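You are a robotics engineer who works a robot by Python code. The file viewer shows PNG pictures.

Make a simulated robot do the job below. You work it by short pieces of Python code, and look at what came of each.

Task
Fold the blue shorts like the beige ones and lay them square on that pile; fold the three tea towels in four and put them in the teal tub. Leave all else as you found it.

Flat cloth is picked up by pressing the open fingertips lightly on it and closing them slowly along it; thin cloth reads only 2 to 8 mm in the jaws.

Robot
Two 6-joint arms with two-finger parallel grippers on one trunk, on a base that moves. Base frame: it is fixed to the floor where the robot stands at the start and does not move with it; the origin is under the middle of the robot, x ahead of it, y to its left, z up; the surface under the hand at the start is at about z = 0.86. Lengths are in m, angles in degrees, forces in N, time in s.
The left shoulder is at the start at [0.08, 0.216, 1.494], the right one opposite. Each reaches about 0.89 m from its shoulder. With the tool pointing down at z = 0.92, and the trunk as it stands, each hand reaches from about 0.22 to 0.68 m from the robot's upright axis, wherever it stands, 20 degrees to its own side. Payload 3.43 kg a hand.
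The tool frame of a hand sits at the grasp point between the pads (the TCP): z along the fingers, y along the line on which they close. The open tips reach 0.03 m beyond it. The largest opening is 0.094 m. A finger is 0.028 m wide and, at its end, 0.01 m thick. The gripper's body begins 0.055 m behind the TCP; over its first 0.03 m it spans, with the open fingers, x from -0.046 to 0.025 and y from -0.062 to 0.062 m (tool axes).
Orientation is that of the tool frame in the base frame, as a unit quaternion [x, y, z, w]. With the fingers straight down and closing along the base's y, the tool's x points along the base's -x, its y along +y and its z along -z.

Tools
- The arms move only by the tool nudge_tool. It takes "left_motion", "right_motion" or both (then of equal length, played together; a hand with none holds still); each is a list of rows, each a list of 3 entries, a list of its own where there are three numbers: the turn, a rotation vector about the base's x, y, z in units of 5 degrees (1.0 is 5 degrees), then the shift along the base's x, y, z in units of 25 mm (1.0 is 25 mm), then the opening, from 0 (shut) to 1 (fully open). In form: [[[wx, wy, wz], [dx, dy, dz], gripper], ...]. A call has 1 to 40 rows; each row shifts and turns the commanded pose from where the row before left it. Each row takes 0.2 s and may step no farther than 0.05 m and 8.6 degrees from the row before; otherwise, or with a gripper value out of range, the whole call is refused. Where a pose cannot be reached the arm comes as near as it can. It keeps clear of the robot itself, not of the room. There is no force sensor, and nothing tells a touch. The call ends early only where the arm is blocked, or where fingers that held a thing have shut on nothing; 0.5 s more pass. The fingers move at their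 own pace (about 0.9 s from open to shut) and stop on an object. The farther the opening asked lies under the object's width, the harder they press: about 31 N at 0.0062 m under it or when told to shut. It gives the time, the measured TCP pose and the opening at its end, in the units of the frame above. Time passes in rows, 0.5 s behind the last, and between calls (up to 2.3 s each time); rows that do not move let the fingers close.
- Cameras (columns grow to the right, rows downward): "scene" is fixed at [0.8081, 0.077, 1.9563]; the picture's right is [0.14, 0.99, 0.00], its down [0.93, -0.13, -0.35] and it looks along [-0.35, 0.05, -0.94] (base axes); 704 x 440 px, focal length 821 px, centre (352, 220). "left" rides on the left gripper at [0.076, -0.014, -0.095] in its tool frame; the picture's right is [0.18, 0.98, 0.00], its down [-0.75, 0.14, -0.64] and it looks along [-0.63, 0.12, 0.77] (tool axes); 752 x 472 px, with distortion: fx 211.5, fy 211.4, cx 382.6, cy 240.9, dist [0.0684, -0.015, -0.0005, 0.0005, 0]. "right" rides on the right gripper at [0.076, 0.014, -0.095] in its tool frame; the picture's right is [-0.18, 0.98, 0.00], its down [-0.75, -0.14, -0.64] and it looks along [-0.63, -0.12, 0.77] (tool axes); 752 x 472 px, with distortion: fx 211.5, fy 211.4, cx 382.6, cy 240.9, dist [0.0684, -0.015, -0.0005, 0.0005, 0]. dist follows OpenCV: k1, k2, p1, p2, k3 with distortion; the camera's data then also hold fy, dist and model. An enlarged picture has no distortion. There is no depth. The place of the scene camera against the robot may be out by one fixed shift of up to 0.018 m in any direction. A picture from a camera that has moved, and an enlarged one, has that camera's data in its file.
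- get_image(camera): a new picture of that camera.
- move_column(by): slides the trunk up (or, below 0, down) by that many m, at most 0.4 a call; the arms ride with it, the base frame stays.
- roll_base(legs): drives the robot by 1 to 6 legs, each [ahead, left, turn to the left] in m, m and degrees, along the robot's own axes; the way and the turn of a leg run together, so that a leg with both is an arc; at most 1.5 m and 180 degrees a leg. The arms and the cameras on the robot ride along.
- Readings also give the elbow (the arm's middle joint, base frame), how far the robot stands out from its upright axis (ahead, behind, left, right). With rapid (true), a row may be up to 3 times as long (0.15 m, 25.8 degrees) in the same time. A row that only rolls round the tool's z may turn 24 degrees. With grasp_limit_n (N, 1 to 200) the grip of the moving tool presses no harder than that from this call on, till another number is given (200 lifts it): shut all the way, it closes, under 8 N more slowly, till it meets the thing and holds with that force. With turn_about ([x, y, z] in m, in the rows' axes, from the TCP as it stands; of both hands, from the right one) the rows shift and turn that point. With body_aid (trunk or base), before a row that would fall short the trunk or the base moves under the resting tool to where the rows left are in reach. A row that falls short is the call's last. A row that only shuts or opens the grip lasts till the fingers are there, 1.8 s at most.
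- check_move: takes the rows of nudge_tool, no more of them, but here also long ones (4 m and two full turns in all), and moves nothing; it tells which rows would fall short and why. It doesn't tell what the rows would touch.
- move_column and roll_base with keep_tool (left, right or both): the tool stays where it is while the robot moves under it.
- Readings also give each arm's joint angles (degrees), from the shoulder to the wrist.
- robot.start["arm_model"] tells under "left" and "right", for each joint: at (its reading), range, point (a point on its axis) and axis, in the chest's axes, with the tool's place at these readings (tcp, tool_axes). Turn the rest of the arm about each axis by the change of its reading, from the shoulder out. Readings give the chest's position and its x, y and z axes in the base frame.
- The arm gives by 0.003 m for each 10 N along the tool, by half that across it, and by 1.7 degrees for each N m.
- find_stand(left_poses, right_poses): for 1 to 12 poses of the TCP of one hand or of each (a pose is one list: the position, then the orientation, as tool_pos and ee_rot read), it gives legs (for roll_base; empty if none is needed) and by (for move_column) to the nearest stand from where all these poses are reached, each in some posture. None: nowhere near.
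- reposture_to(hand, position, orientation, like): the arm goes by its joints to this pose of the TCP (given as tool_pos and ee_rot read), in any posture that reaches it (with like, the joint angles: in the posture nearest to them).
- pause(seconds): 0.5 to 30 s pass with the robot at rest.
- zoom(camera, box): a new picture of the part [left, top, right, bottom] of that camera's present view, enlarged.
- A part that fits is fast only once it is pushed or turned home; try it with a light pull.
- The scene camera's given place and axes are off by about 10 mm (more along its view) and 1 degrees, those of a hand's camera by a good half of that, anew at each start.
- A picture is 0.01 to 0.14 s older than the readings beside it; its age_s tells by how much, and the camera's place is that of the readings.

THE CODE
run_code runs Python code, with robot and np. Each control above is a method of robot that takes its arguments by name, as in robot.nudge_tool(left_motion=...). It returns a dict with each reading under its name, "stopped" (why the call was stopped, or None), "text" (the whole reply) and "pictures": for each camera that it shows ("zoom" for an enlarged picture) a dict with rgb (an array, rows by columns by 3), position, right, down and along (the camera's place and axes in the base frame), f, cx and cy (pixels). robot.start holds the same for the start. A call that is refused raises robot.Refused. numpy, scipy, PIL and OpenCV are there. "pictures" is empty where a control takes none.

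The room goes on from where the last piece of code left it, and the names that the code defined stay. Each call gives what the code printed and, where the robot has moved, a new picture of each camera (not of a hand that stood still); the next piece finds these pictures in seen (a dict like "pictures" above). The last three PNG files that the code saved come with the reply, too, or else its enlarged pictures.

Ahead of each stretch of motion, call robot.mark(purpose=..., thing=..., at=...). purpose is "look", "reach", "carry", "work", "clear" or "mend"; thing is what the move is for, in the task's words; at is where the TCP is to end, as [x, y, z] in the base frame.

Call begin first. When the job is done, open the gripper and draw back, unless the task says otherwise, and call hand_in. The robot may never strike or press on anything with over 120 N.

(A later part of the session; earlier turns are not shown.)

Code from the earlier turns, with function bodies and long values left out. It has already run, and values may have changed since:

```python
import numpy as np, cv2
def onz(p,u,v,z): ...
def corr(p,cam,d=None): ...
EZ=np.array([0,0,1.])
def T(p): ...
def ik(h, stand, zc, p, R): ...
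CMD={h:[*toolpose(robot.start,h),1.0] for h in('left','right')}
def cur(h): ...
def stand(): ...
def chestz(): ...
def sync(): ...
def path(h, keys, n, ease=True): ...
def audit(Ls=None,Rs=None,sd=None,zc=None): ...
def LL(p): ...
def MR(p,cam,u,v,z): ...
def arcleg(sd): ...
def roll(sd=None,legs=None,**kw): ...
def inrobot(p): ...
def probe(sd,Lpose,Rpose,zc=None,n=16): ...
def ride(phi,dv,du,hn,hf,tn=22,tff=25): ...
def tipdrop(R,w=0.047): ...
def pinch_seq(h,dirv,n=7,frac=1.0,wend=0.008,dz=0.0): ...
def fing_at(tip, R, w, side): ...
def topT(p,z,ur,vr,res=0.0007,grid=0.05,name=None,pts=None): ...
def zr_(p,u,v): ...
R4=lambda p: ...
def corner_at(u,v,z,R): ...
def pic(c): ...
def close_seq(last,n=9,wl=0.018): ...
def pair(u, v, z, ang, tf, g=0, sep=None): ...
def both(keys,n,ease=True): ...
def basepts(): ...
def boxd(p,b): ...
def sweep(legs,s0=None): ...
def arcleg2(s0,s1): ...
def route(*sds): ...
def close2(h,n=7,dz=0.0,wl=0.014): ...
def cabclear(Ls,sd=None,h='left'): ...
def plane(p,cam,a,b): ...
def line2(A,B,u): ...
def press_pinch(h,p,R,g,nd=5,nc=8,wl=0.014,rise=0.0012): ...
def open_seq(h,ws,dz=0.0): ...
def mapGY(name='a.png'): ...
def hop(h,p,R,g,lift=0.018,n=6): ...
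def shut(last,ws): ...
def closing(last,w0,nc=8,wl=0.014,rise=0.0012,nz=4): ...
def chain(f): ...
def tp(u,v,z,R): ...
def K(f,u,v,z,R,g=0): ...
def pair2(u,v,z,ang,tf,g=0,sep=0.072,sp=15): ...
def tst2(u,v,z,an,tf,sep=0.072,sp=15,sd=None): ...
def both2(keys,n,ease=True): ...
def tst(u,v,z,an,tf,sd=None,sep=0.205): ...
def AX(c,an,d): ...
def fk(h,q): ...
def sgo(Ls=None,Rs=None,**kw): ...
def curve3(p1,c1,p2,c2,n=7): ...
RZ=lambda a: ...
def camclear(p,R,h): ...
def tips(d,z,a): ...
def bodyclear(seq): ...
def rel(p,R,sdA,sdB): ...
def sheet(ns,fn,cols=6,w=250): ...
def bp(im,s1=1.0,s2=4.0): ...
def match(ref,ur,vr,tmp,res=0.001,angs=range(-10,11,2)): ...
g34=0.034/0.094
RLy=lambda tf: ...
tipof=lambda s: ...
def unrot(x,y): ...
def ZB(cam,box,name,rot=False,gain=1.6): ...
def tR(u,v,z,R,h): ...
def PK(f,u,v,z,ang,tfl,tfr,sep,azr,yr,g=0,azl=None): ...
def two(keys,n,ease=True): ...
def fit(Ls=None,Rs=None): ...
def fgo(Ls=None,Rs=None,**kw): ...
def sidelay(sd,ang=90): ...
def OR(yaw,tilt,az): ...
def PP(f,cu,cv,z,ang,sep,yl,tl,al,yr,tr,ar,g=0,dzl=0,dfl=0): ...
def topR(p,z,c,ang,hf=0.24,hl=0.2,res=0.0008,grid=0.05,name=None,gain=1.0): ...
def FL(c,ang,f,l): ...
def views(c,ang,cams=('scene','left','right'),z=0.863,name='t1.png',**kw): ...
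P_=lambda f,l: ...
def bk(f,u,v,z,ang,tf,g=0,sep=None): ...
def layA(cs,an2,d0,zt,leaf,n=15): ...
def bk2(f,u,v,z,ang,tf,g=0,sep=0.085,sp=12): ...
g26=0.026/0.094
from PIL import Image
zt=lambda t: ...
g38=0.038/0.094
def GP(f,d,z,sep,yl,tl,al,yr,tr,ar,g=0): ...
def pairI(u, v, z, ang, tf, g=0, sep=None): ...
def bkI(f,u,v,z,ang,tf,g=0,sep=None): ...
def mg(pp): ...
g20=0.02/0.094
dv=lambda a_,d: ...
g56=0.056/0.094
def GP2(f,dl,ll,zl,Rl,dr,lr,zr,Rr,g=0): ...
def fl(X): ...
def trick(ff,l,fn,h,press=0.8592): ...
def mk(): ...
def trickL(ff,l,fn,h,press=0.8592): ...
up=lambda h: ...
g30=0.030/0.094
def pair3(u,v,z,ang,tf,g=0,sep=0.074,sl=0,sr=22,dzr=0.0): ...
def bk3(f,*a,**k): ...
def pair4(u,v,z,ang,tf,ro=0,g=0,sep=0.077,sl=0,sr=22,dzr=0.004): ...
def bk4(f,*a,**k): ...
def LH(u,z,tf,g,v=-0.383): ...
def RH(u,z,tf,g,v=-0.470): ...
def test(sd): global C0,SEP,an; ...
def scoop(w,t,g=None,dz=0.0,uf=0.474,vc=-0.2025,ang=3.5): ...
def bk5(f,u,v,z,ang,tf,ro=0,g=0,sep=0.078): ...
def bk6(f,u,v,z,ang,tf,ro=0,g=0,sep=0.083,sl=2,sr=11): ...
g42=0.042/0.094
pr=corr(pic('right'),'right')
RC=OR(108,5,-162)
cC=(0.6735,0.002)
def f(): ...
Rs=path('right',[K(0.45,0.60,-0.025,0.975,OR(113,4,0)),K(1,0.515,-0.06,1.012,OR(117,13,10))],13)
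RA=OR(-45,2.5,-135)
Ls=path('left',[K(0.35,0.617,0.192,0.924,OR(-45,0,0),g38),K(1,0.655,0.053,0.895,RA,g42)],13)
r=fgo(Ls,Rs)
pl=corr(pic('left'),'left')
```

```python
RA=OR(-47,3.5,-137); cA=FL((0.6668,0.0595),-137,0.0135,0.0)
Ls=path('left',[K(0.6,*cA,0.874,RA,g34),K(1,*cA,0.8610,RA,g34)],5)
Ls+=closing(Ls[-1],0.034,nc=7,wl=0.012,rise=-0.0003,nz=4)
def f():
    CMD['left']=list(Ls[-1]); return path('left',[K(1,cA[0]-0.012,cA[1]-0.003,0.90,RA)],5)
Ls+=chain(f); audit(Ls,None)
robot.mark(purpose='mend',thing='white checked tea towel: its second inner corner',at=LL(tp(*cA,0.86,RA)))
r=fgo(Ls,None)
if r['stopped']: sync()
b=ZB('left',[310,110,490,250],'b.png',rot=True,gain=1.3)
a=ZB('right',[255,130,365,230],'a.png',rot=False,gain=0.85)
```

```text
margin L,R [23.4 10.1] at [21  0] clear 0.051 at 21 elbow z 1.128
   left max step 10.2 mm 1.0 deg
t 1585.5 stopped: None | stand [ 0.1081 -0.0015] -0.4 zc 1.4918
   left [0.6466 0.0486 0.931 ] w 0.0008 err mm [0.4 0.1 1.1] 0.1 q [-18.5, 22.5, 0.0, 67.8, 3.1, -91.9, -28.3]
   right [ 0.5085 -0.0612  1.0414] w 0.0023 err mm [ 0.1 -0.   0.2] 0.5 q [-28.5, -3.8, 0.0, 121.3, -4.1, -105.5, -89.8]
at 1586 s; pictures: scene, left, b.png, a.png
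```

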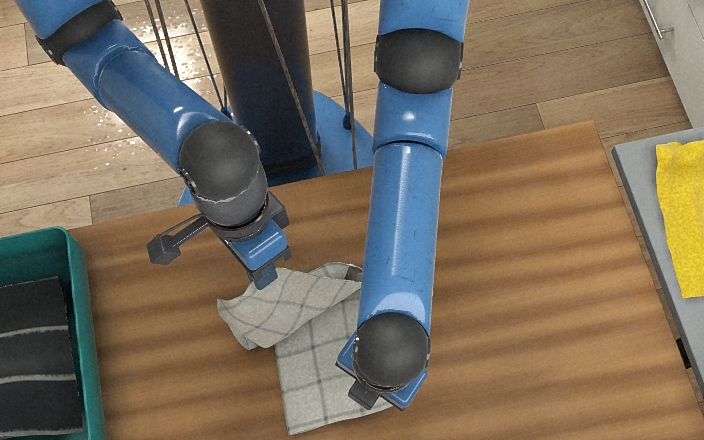

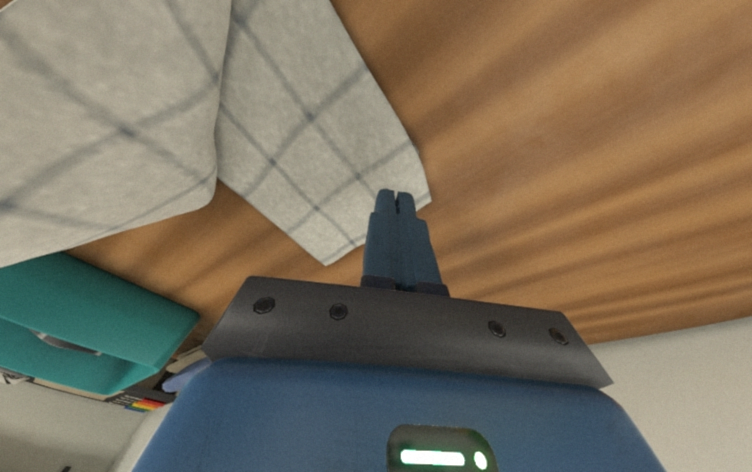

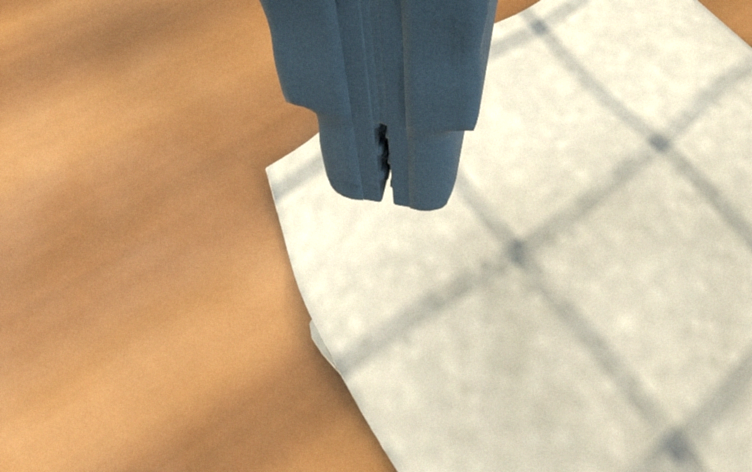

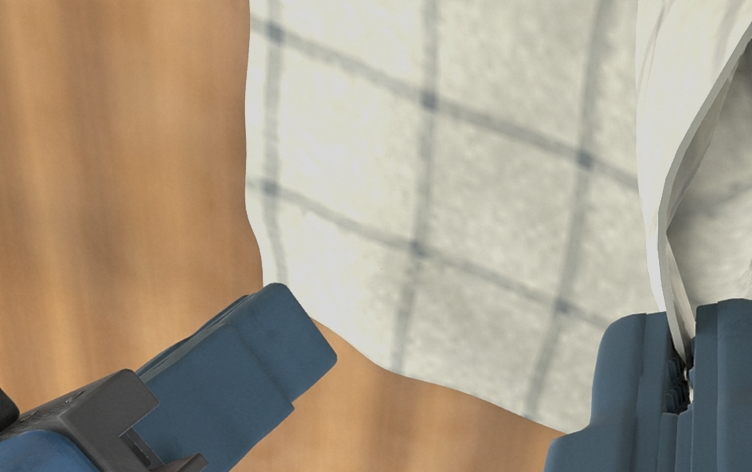

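```python
pl=corr(pic('left'),'left')
topR(pl,0.8615,(0.655,0.05),0,hf=0.07,hl=0.07,res=0.0002,grid=0.01,gain=1.3,name='t1.png')
print(np.round(T(onz(b,*unrot(266,168),0.8615)),4),np.round(T(onz(b,*unrot(310,325),0.863)),4))
```

```text
[0.6764 0.0649 0.8615] [0.6368 0.0758 0.863 ]
at 1586 s; pictures: t1.png
```

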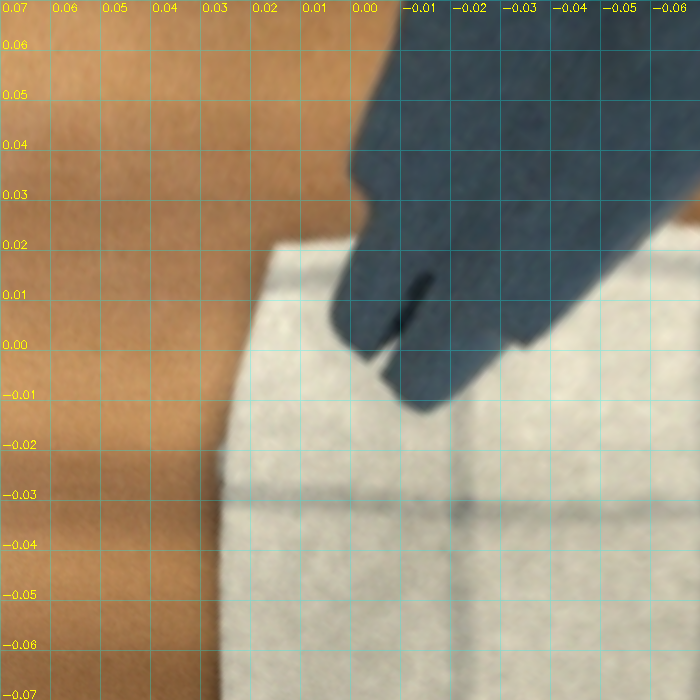

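```python
def cscoop(tip,az,yaw,w,t,g,din=0.032,dz=0.0):
    R=OR(yaw,t,az); c=np.cos(np.radians(t)); s_=np.sin(np.radians(t))
    return (tp(*FL(tip,az,din-w/2*c,0),0.8588+0.007*s_+w/2*s_+dz,R),R,g/0.094)
tipD=(0.6764,0.065); az=-135
k0=cscoop(tipD,az,-45,0.038,7.5,0.038); k1=cscoop(tipD,az,-45,0.038,7.5,0.038,dz=0.016)
Ls=path('left',[(0.6,*k1),(1,*k0)],7)
wl=list(np.linspace(0.038,0.012,8))+[0.008,0.005,0.004,0.004]; gl=wl[1:8]+[0]*5; tl=list(np.linspace(7.5,12,8))+[12]*4
Ls+=[cscoop(tipD,az,-45,w,t,g_) for w,g_,t in zip(wl,gl,tl)]
def f():
    CMD['left']=list(Ls[-1]); return path('left',[K(1,0.645,0.042,0.90,OR(-45,4,-135))],5)
Ls+=chain(f); audit(Ls,None)
robot.mark(purpose='mend',thing='white checked tea towel: its second inner corner, again',at=LL(k0[0]))
r=fgo(Ls,None)
if r['stopped']: sync()
b=ZB('left',[310,110,490,250],'b.png',rot=True,gain=1.3)
a=ZB('right',[255,130,365,230],'a.png',rot=False,gain=0.85)
```

```text
margin L,R [20.  10.1] at [14  0] clear 0.049 at 23 elbow z 1.128
   left max step 10.5 mm 2.0 deg
t 1591.1 stopped: None | stand [ 0.1081 -0.0015] -0.4 zc 1.4918
   left [0.646  0.0432 0.931 ] w 0.0018 err mm [-0.5 -0.4  1.1] 0.2 q [-19.0, 23.0, 0.0, 67.0, 3.5, -91.9, -25.8]
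   right [ 0.5084 -0.0613  1.0414] w 0.0023 err mm [ 0.1 -0.1  0.2] 0.5 q [-28.5, -3.8, 0.0, 121.3, -4.1, -105.4, -89.8]
at 1591 s; pictures: scene, left, b.png, a.png
```

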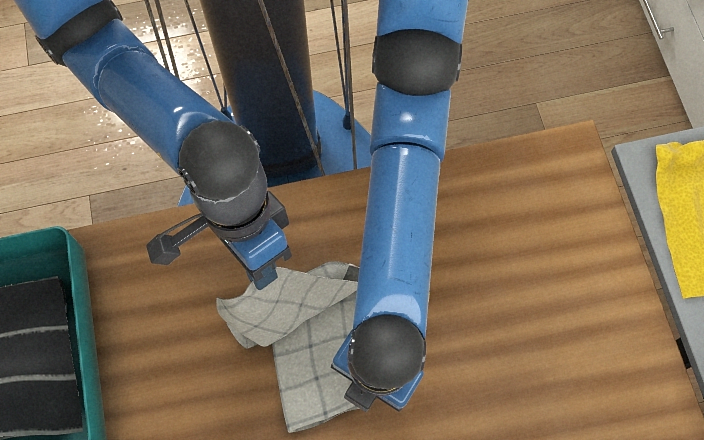

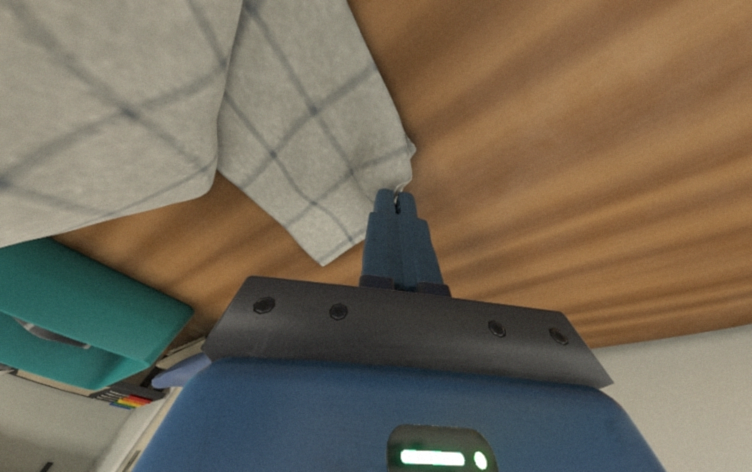

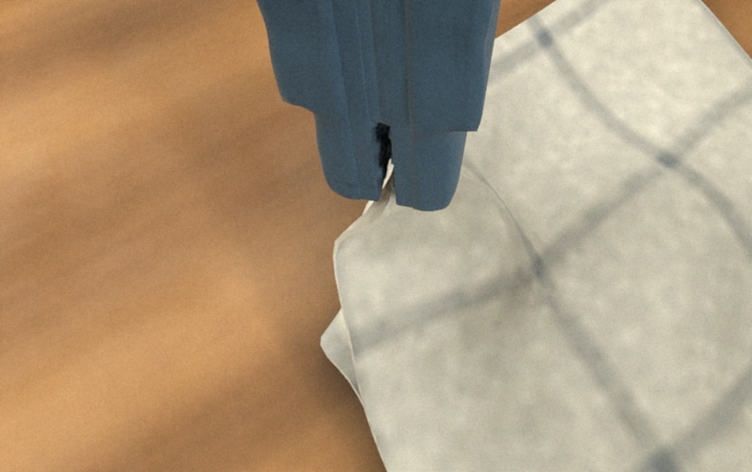

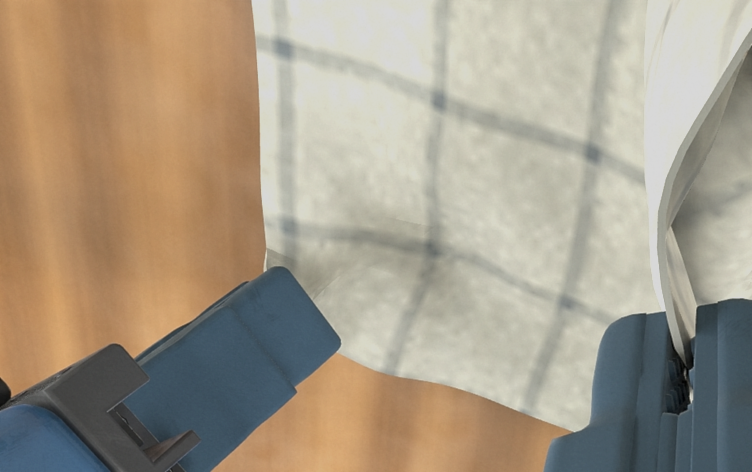

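```python
an=0; C0=(0.585,0.03)
e=GP(1,0.13,1.19,0.355,48,36,-10,124,36,10)
Ls=path('left',[K(0.3,0.64,0.09,0.99,OR(-22,6,-20)),K(0.65,0.68,0.16,1.11,OR(16,23,-15)),e[0]],22)
Rs=path('right',[K(0.3,0.545,-0.08,1.05,OR(118,17,10)),K(0.65,0.625,-0.12,1.12,OR(121,27,10)),e[1]],22)
audit(Ls,Rs); print([round(float(np.linalg.norm(tipof(x)-tipof(y))),3) for x,y in zip(Ls,Rs)])
robot.mark(purpose='mend',thing='white checked tea towel: spread it by its long hem',at=LL(Ls[-1][0]))
r=fgo(Ls,Rs)
if r['stopped']: sync()
ps=ZB('scene',[470,320,630,420],'c.png',False,1.05)
a=ZB('right',[330,100,540,280],'a.png',rot=True,gain=1.0)
b=ZB('left',[250,0,570,230],'b.png',rot=True,gain=1.4)
```

```text
margin L,R [8.2 7.6] at [11  8] clear 0.051 at 0 elbow z 1.128
   left max step 24.7 mm 7.3 deg
   right max step 19.5 mm 1.9 deg
[0.198, 0.196, 0.194, 0.193, 0.194, 0.197, 0.201, 0.208, 0.219, 0.232, 0.247, 0.262, 0.277, 0.289, 0.301, 0.312, 0.322, 0.331, 0.339, 0.345, 0.351, 0.355]
t 1596.5 stopped: None | stand [ 0.1081 -0.0015] -0.4 zc 1.4918
   left [0.6983 0.2104 1.2145] w 0.0018 err mm [ 0.6 -0.1  0.2] 0.4 q [2.6, 19.6, 0.0, 120.2, 7.5, -104.6, 49.4]
   right [ 0.6971 -0.1498  1.2138] w 0.0023 err mm [-0.6  0.7 -0.5] 0.4 q [-6.8, 19.5, 0.0, 119.9, 2.2, -103.2, -115.9]
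at 1597 s; pictures: scene, right, left, c.png, a.png, b.png
```

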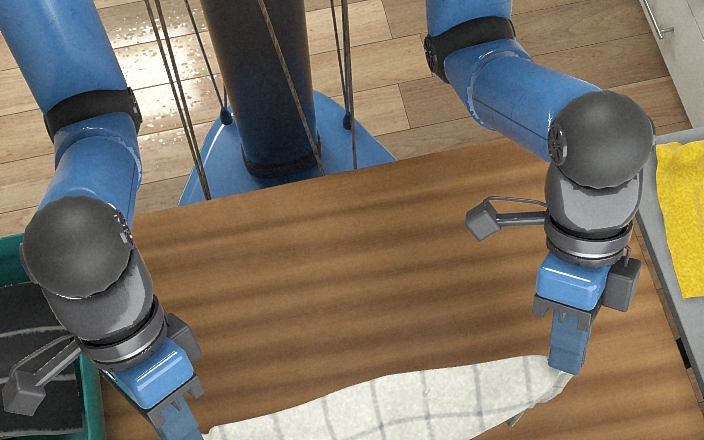

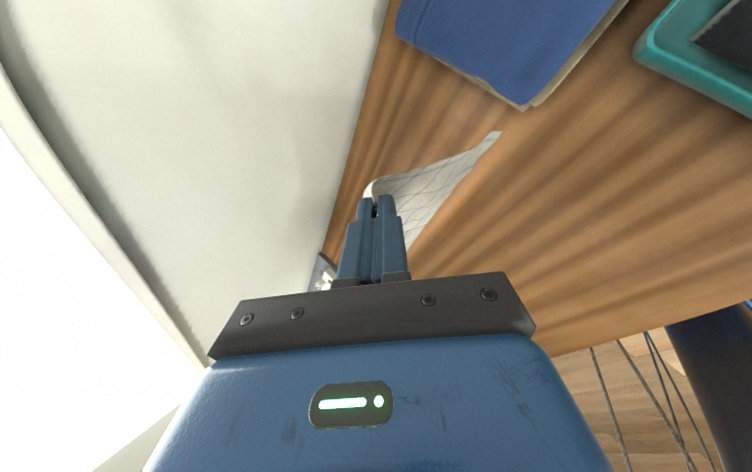

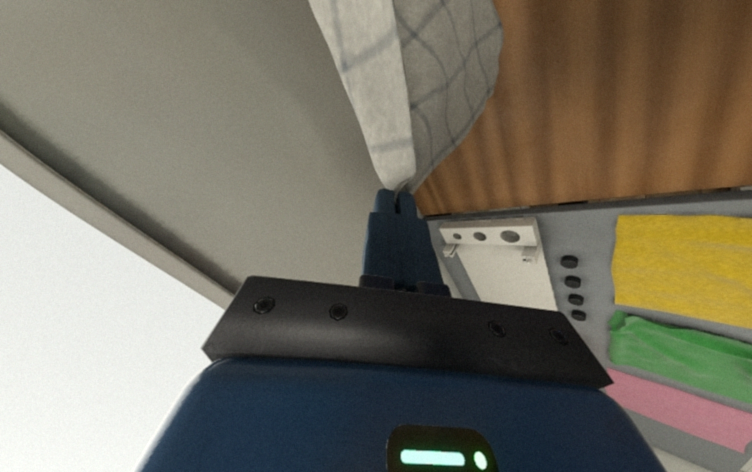

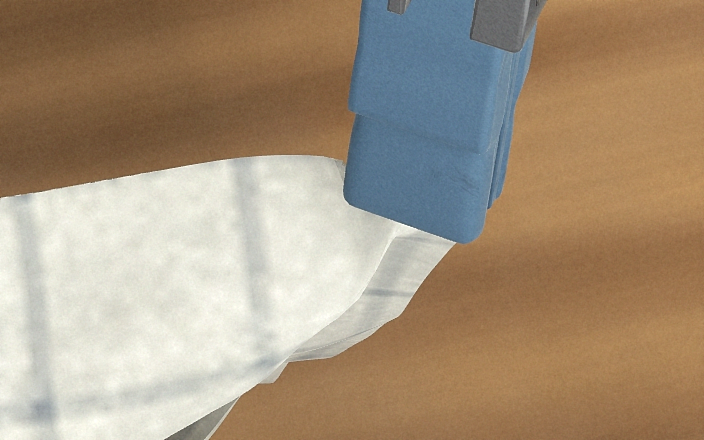

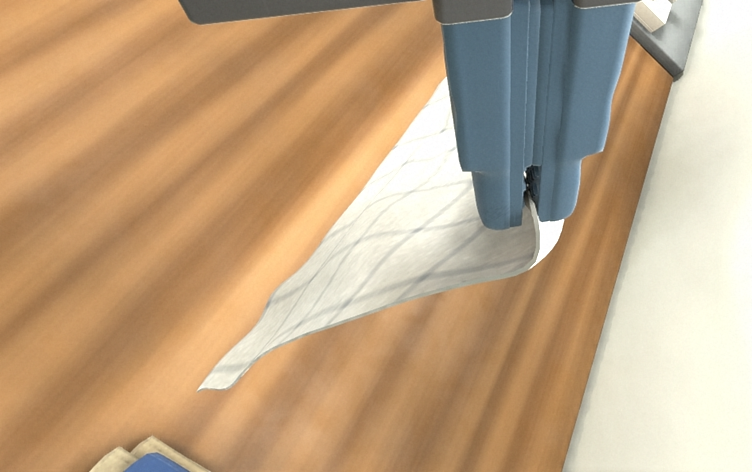

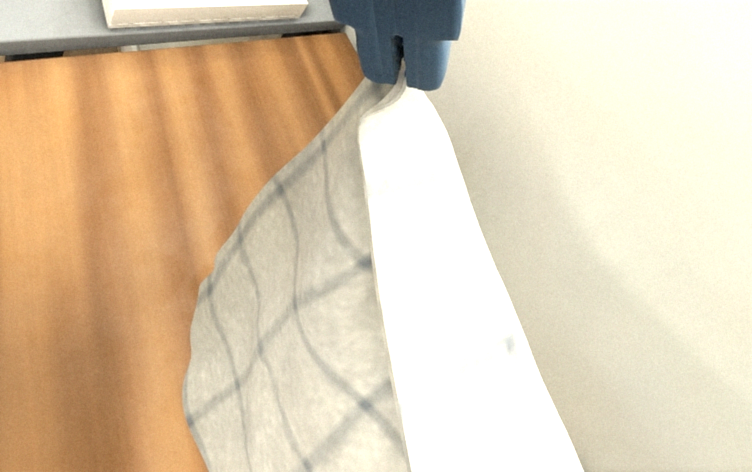

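```python
keys=[GP(0.13,0.14,1.155,0.362,48,36,-10,124,36,10),GP(0.30,0.08,1.125,0.366,48,36,-10,124,36,10),GP(0.53,0.0,1.04,0.368,48,34,-10,126,34,10),GP(0.76,-0.095,0.935,0.37,48,28,-15,128,28,15),GP(0.89,-0.15,0.895,0.372,47,19,-20,130,19,20),GP(1,-0.18,0.875,0.376,46,10,-20,132,10,20)]
Ls,Rs=two(keys,29)
audit(Ls,Rs)
robot.mark(purpose='mend',thing='white checked tea towel: lay it flat',at=LL(Ls[-1][0]))
r=fgo(Ls,Rs)
if r['stopped']: sync()
ps=ZB('scene',[150,170,560,440],'c.png',False,1.05)
views(C0,an,cams=('scene',),hf=0.22,hl=0.26,res=0.0006,gain=1.1,grid=0.05)
```

```text
margin L,R [12.2 13.2] at [0 0] clear 0.242 at 0 elbow z 1.128
   left max step 26.6 mm 2.7 deg
   right max step 26.6 mm 2.7 deg
t 1603.8 stopped: None | stand [ 0.1081 -0.0015] -0.4 zc 1.4918
   left [0.3998 0.2197 0.9054] w 0.0018 err mm [-0.3 -0.1  0.9] 0.2 q [6.0, -28.3, 0.0, 116.3, 4.5, -79.2, 39.7]
   right [ 0.3995 -0.1593  0.9044] w 0.0023 err mm [-0.7  0.4 -0.1] 0.3 q [-14.4, -27.5, 0.0, 115.7, 1.2, -78.1, -117.7]
at 1604 s; pictures: scene, right, left, c.png, t1.png
```

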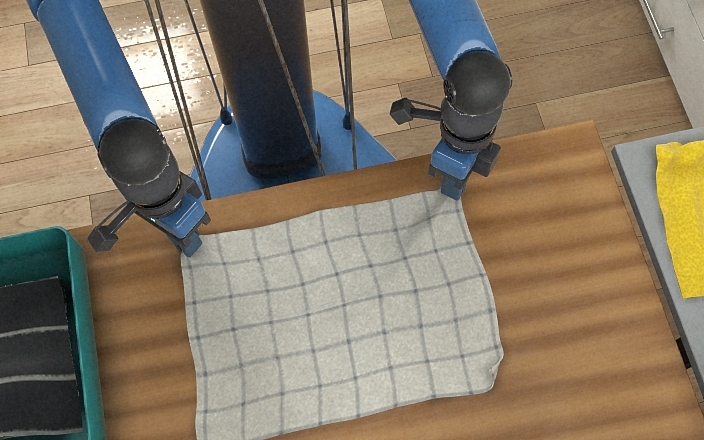

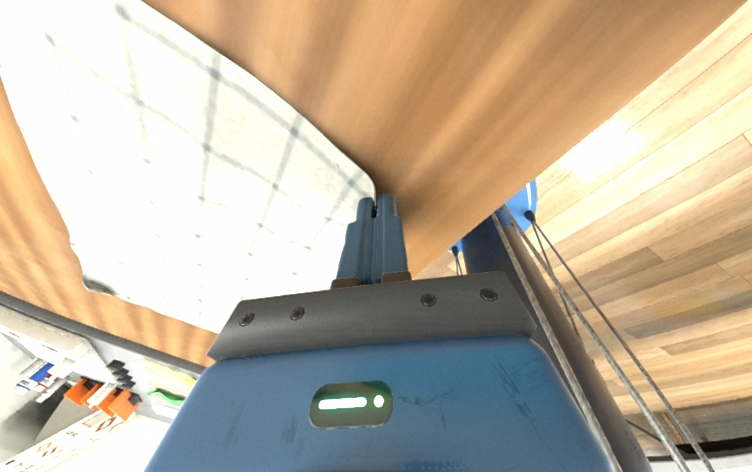

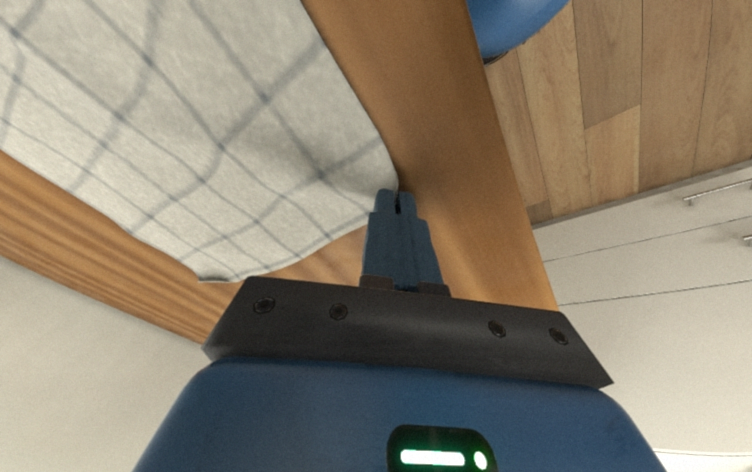

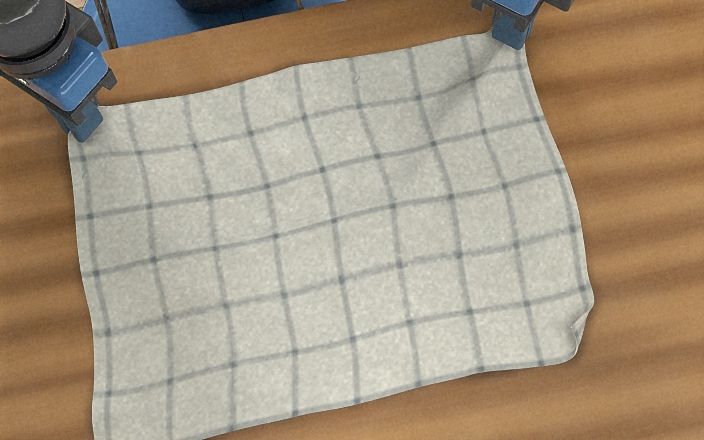

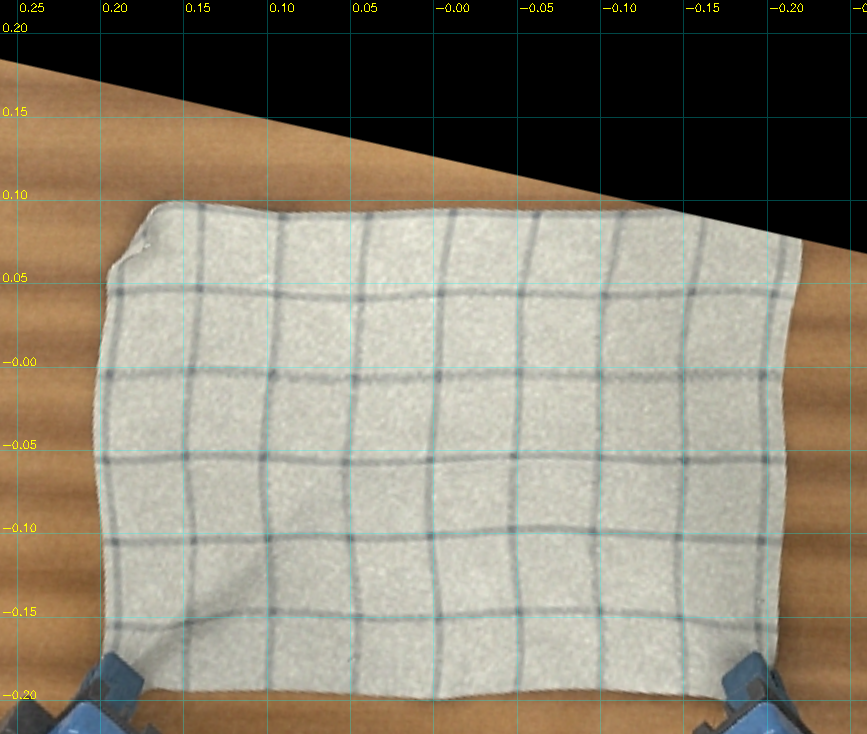

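```python
SEP=0.315; cp=(0.532,0.026)
pL,RL,_=CMD['left']; pR,RR,_=CMD['right']
Ls=[(pL-EZ*0.003,RL,0.14),(pL-EZ*0.006,RL,g20)]; Rs=[(pR-EZ*0.003,RR,0.14),(pR-EZ*0.006,RR,g20)]
def f():
    CMD['left']=list(Ls[-1]); CMD['right']=list(Rs[-1])
    a_,b_=two([GP(1,-0.209,0.868,0.434,46,2,-20,132,2,20,g20)],5)
    CMD['left']=list(a_[-1]); CMD['right']=list(b_[-1])
    e=bkI(1,*cp,0.885,0,0,g56)
    c=path('left',[K(0.24,0.381,0.244,0.905,OR(52,2,0),0.3),K(0.75,0.495,0.198,0.915,OR(80,0,0),g56),e[0]],13,ease=False)
    d=path('right',[K(0.24,0.381,-0.184,0.905,OR(126,2,0),0.3),K(0.75,0.495,-0.142,0.915,OR(99,0,0),g56),e[1]],13,ease=False)
    return a_+c,b_+d
a_,b_=chain(f); Ls+=a_; Rs+=b_
audit(Ls,Rs)
robot.mark(purpose='reach',thing='white checked tea towel: let go, then its middle line',at=LL(Ls[-1][0]))
r=fgo(Ls,Rs)
views(cp,0,hf=0.19,hl=0.25,res=0.0009,gain=0.95,grid=0.025)
```

```text
margin L,R [14.4 14.4] at [16 16] clear 0.155 at 19 elbow z 1.128
   left max step 23.8 mm 4.8 deg
   right max step 23.6 mm 4.7 deg
t 1608.3 stopped: None | stand [ 0.1081 -0.0015] -0.4 zc 1.4918
   left [0.5322 0.1833 0.9155] w 0.0556 err mm [ 0.2 -0.1  0.5] 0.3 q [-5.0, -2.2, 0.0, 97.5, 0.2, -95.3, 95.0]
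   right [ 0.5317 -0.1305  0.9142] w 0.0564 err mm [-0.4  1.  -0.8] 0.2 q [-14.3, -0.7, 0.0, 95.6, 0.0, -95.0, -75.7]
at 1608 s; pictures: scene, right, left, t1.png
```

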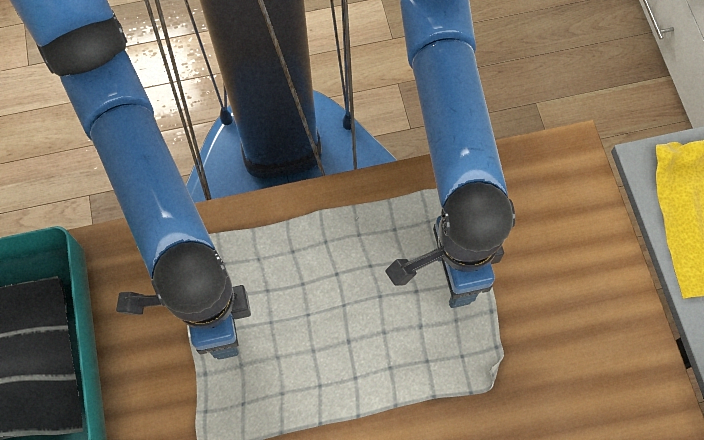

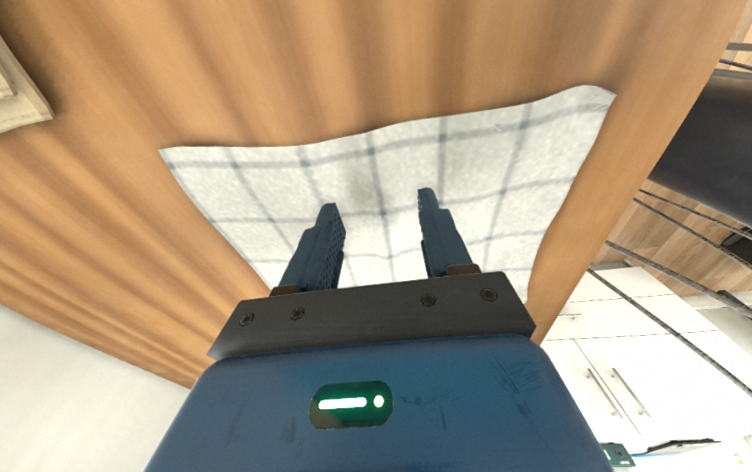

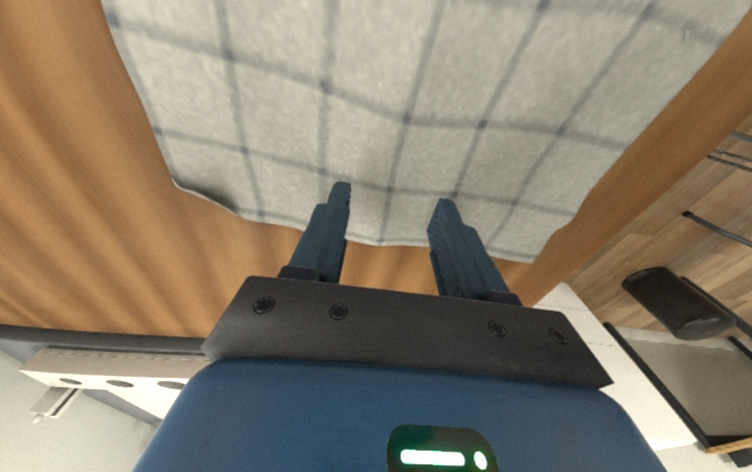

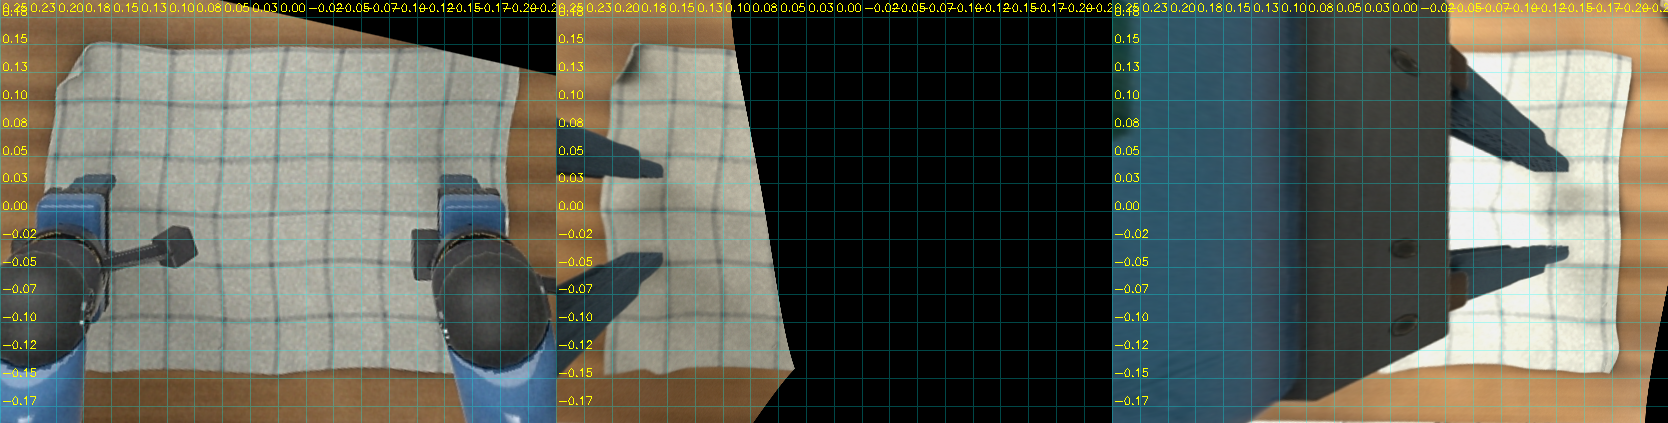

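```python
(pl_,Rl_,_),(pr_,Rr_,_)=pairI(0.533,0.027,0.8597,-0.3,0,g56)
pr_=pr_+EZ*0.0005
Ls=press_pinch('left',pl_,Rl_,g56,nd=4,nc=9,rise=0.0008); Rs=press_pinch('right',pr_,Rr_,g56,nd=4,nc=9,rise=0.0008)
robot.mark(purpose='reach',thing='white checked tea towel: pinch its middle line',at=LL(pl_))
r=fgo(Ls,Rs)
cs=(0.59,-0.045); a1=-35; SEP=0.321
Ls,Rs=two([bkI(0.2,0.535,0.026,0.905,-1,2,0,0.317),bkI(0.52,0.56,-0.005,0.98,-9,9,0,0.319),bkI(1,*AX(cs,a1,0.08),1.03,a1,22)],16)
audit(Ls,Rs)
```

```text
t 1614.9 stopped: None | stand [ 0.1081 -0.0015] -0.4 zc 1.4918
   left [0.5338 0.1848 0.8916] w 0.0021 err mm [-0.1  0.3  1.1] 0.2 q [-4.7, -1.8, 0.0, 92.7, 0.1, -90.9, 94.7]
   right [ 0.5313 -0.1294  0.8915] w 0.0021 err mm [-1.   1.   0.5] 0.4 q [-14.5, -0.4, 0.0, 91.3, 0.1, -90.7, -75.0]
margin L,R [12.8 11.3] at [ 7 10] clear 0.155 at 0 elbow z 1.128
   left max step 29.0 mm 4.2 deg
   right max step 20.8 mm 4.2 deg
at 1615 s; pictures: scene, right, left
```

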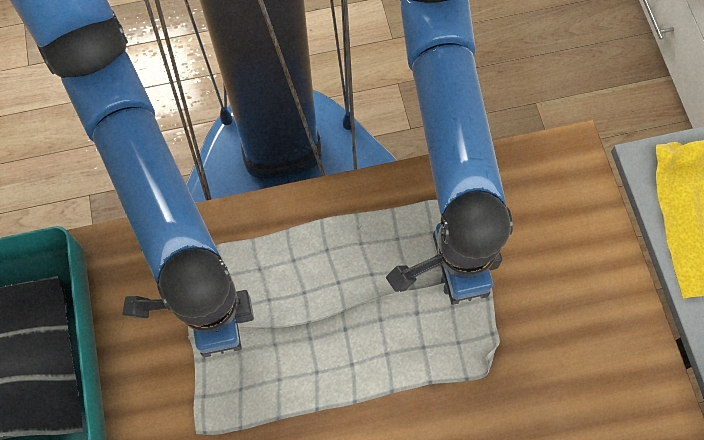

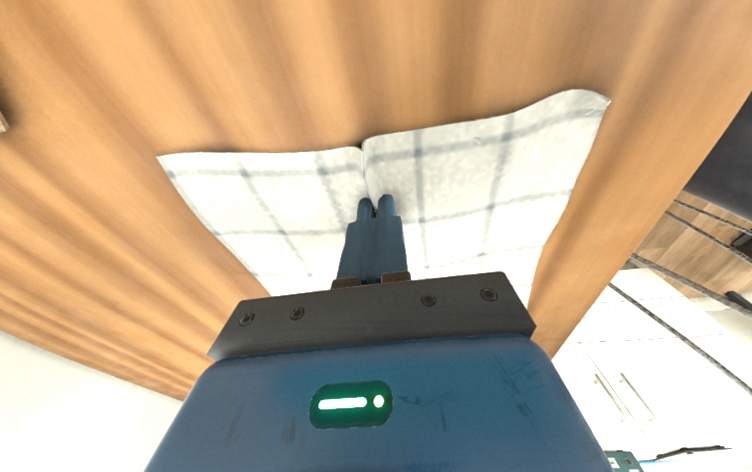

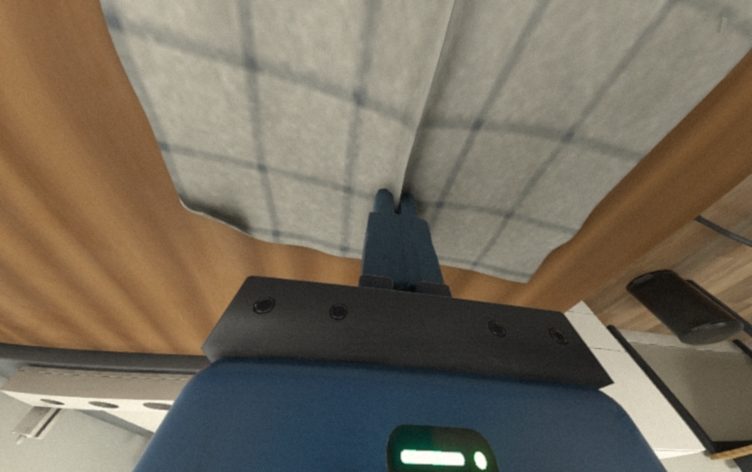

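```python
robot.mark(purpose='work',thing='white checked tea towel: first fold',at=LL(Ls[-1][0]))
r=fgo(Ls,Rs)
if r['stopped']: sync()
a=ZB('right',[330,60,500,290],'a.png',rot=False,gain=0.9)
keys=[bkI(0.15,*AX(cs,a1,0.078),1.0,a1,24),bkI(0.43,*AX(cs,a1,0.02),0.98,a1,28),bkI(0.75,*AX(cs,a1,-0.042),0.92,a1,32),bkI(1,*AX(cs,a1,-0.088),0.877,a1,34)]
Ls,Rs=two(keys,15)
audit(Ls,Rs); print(min(ik('right',stand(),chestz(),p,R)['q'][0] for p,R,g in Rs), min(camclear(p,R,'right') for p,R,g in Rs))
```

```text
t 1618.8 stopped: None | stand [ 0.1081 -0.0015] -0.4 zc 1.4918
   left [0.7381 0.0461 1.0589] w 0.0021 err mm [-0.2 -1.   1.1] 0.6 q [-14.0, 25.3, 0.0, 83.8, 8.1, -88.6, 70.5]
   right [ 0.5533 -0.2151  1.0582] w 0.0021 err mm [-1.   0.7  0.4] 0.3 q [-8.8, -4.7, 0.0, 123.5, -15.3, -101.9, -51.7]
margin L,R [28.8 15.3] at [0 0] clear 0.161 at 7 elbow z 1.128
   left max step 23.9 mm 1.2 deg
   right max step 23.9 mm 1.2 deg
-52.084865051689604 0.127
at 1620 s; pictures: scene, right, left, a.png
```

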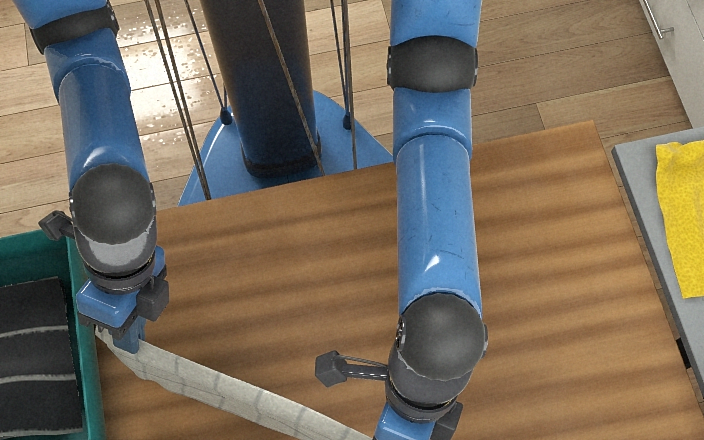

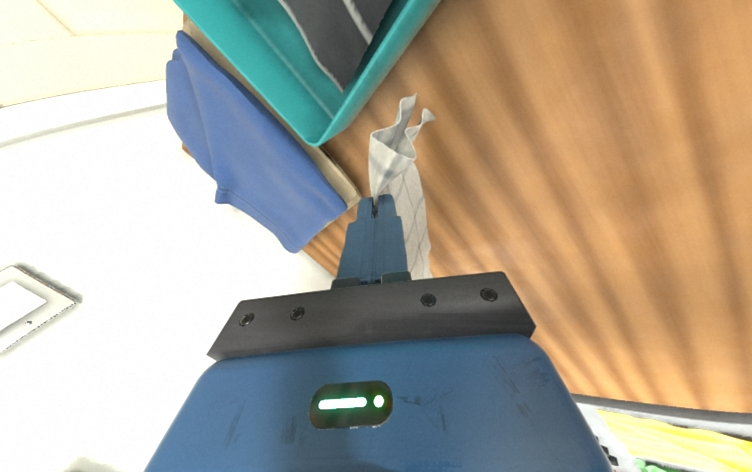

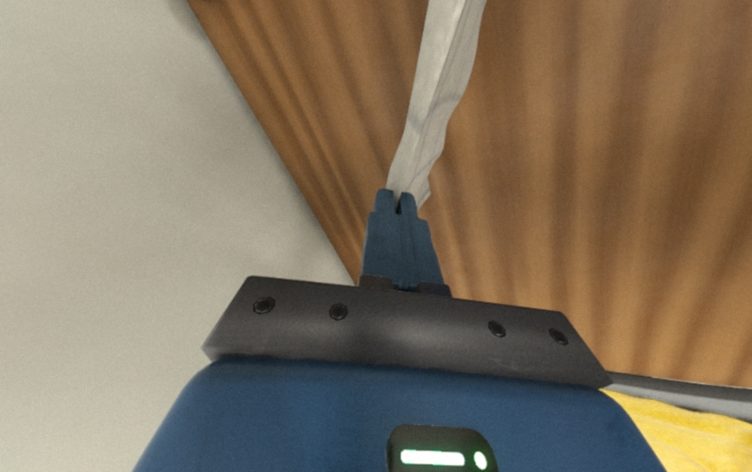

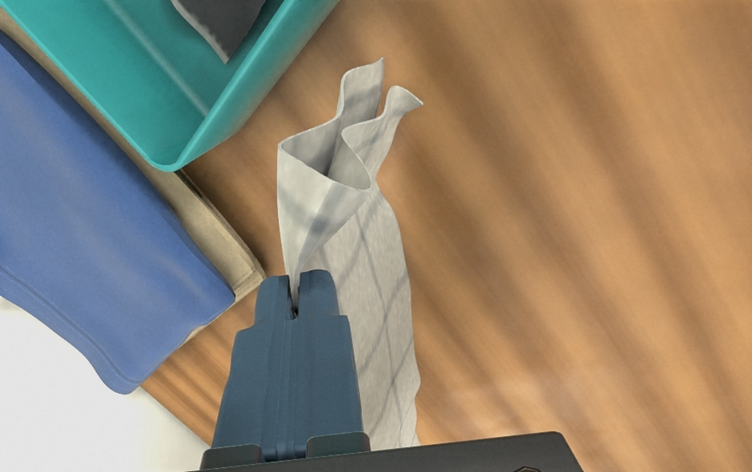

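```python
r=fgo(Ls,Rs)
if r['stopped']: sync()
views(AX(cs,a1,-0.025),a1,hf=0.13,hl=0.25,res=0.0009,gain=1.0)
ps=ZB('scene',[120,230,480,440],'c.png',False,1.05)
a=ZB('right',[220,80,440,240],'a.png',rot=True,gain=0.85)
```

```text
t 1625.2 stopped: None | stand [ 0.1081 -0.0015] -0.4 zc 1.4918
   left [0.5963 0.1462 0.9032] w 0.0021 err mm [ 0.1 -0.4  1.3] 0.4 q [-0.1, -6.2, 0.0, 93.1, 21.9, -59.9, 48.4]
   right [ 0.4116 -0.1157  0.9023] w 0.0021 err mm [-0.6  0.6  0.4] 0.3 q [-52.8, -22.1, 0.0, 106.1, -34.3, -83.5, 1.5]
at 1625 s; pictures: scene, right, left, t1.png, c.png, a.png
```

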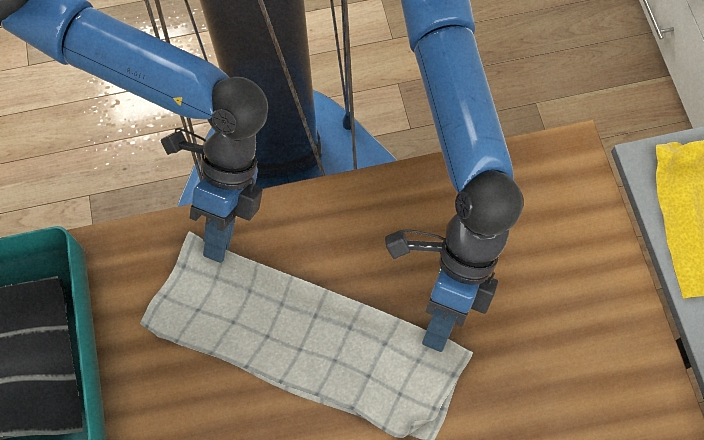

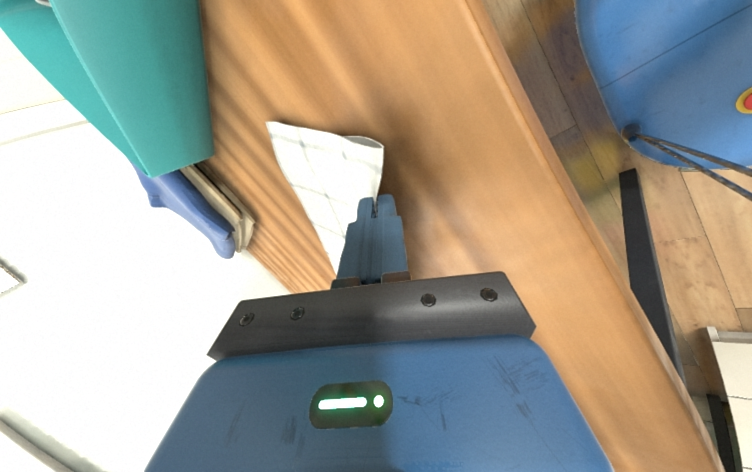

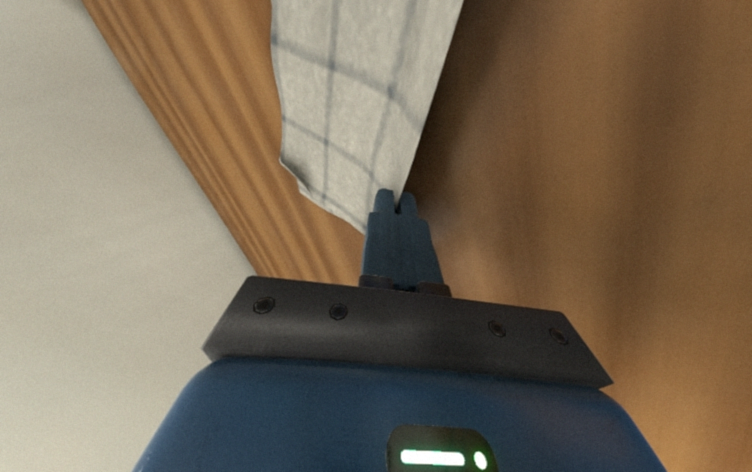

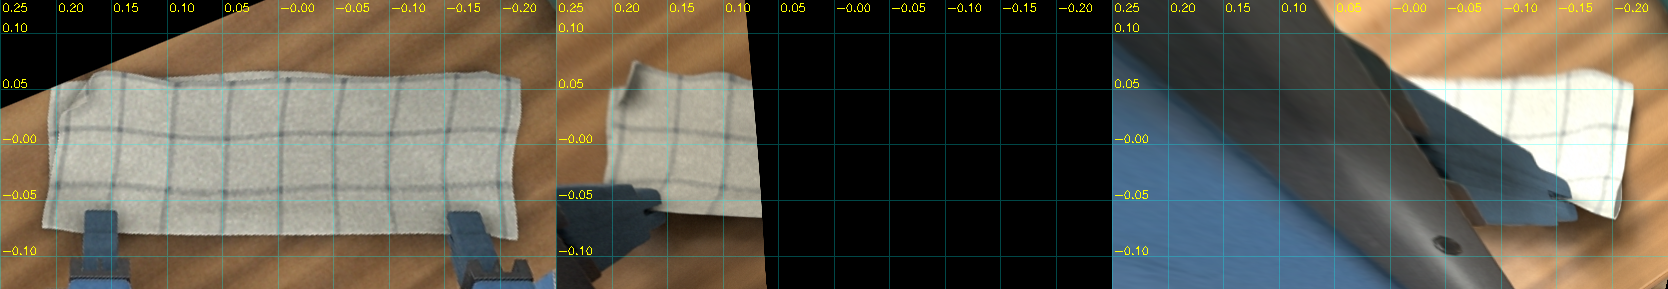

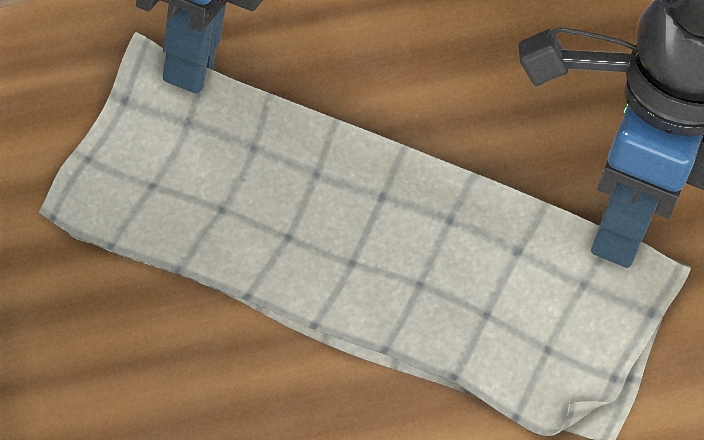

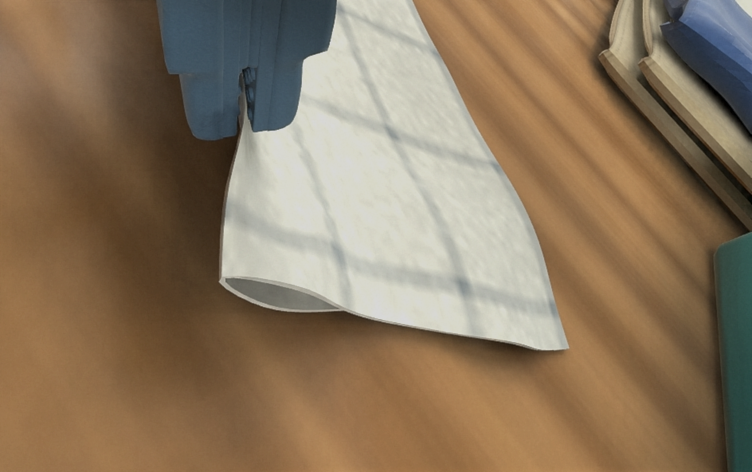

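```python
import inspect
Image.fromarray(pic('scene')['rgb']).save('s0.png')
views(AX(cs,a1,-0.025),a1,hf=0.14,hl=0.26,z=0.864)
import linecache
ks=sorted([k for k in linecache.cache if k.startswith('code')],key=lambda k:int(k[4:]) if k[4:].isdigit() else -1)
print(ks[-5:])
```

```text
['code537', 'code538', 'code539', 'code540', 'code541']
at 1625 s; pictures: s0.png, t1.png
```

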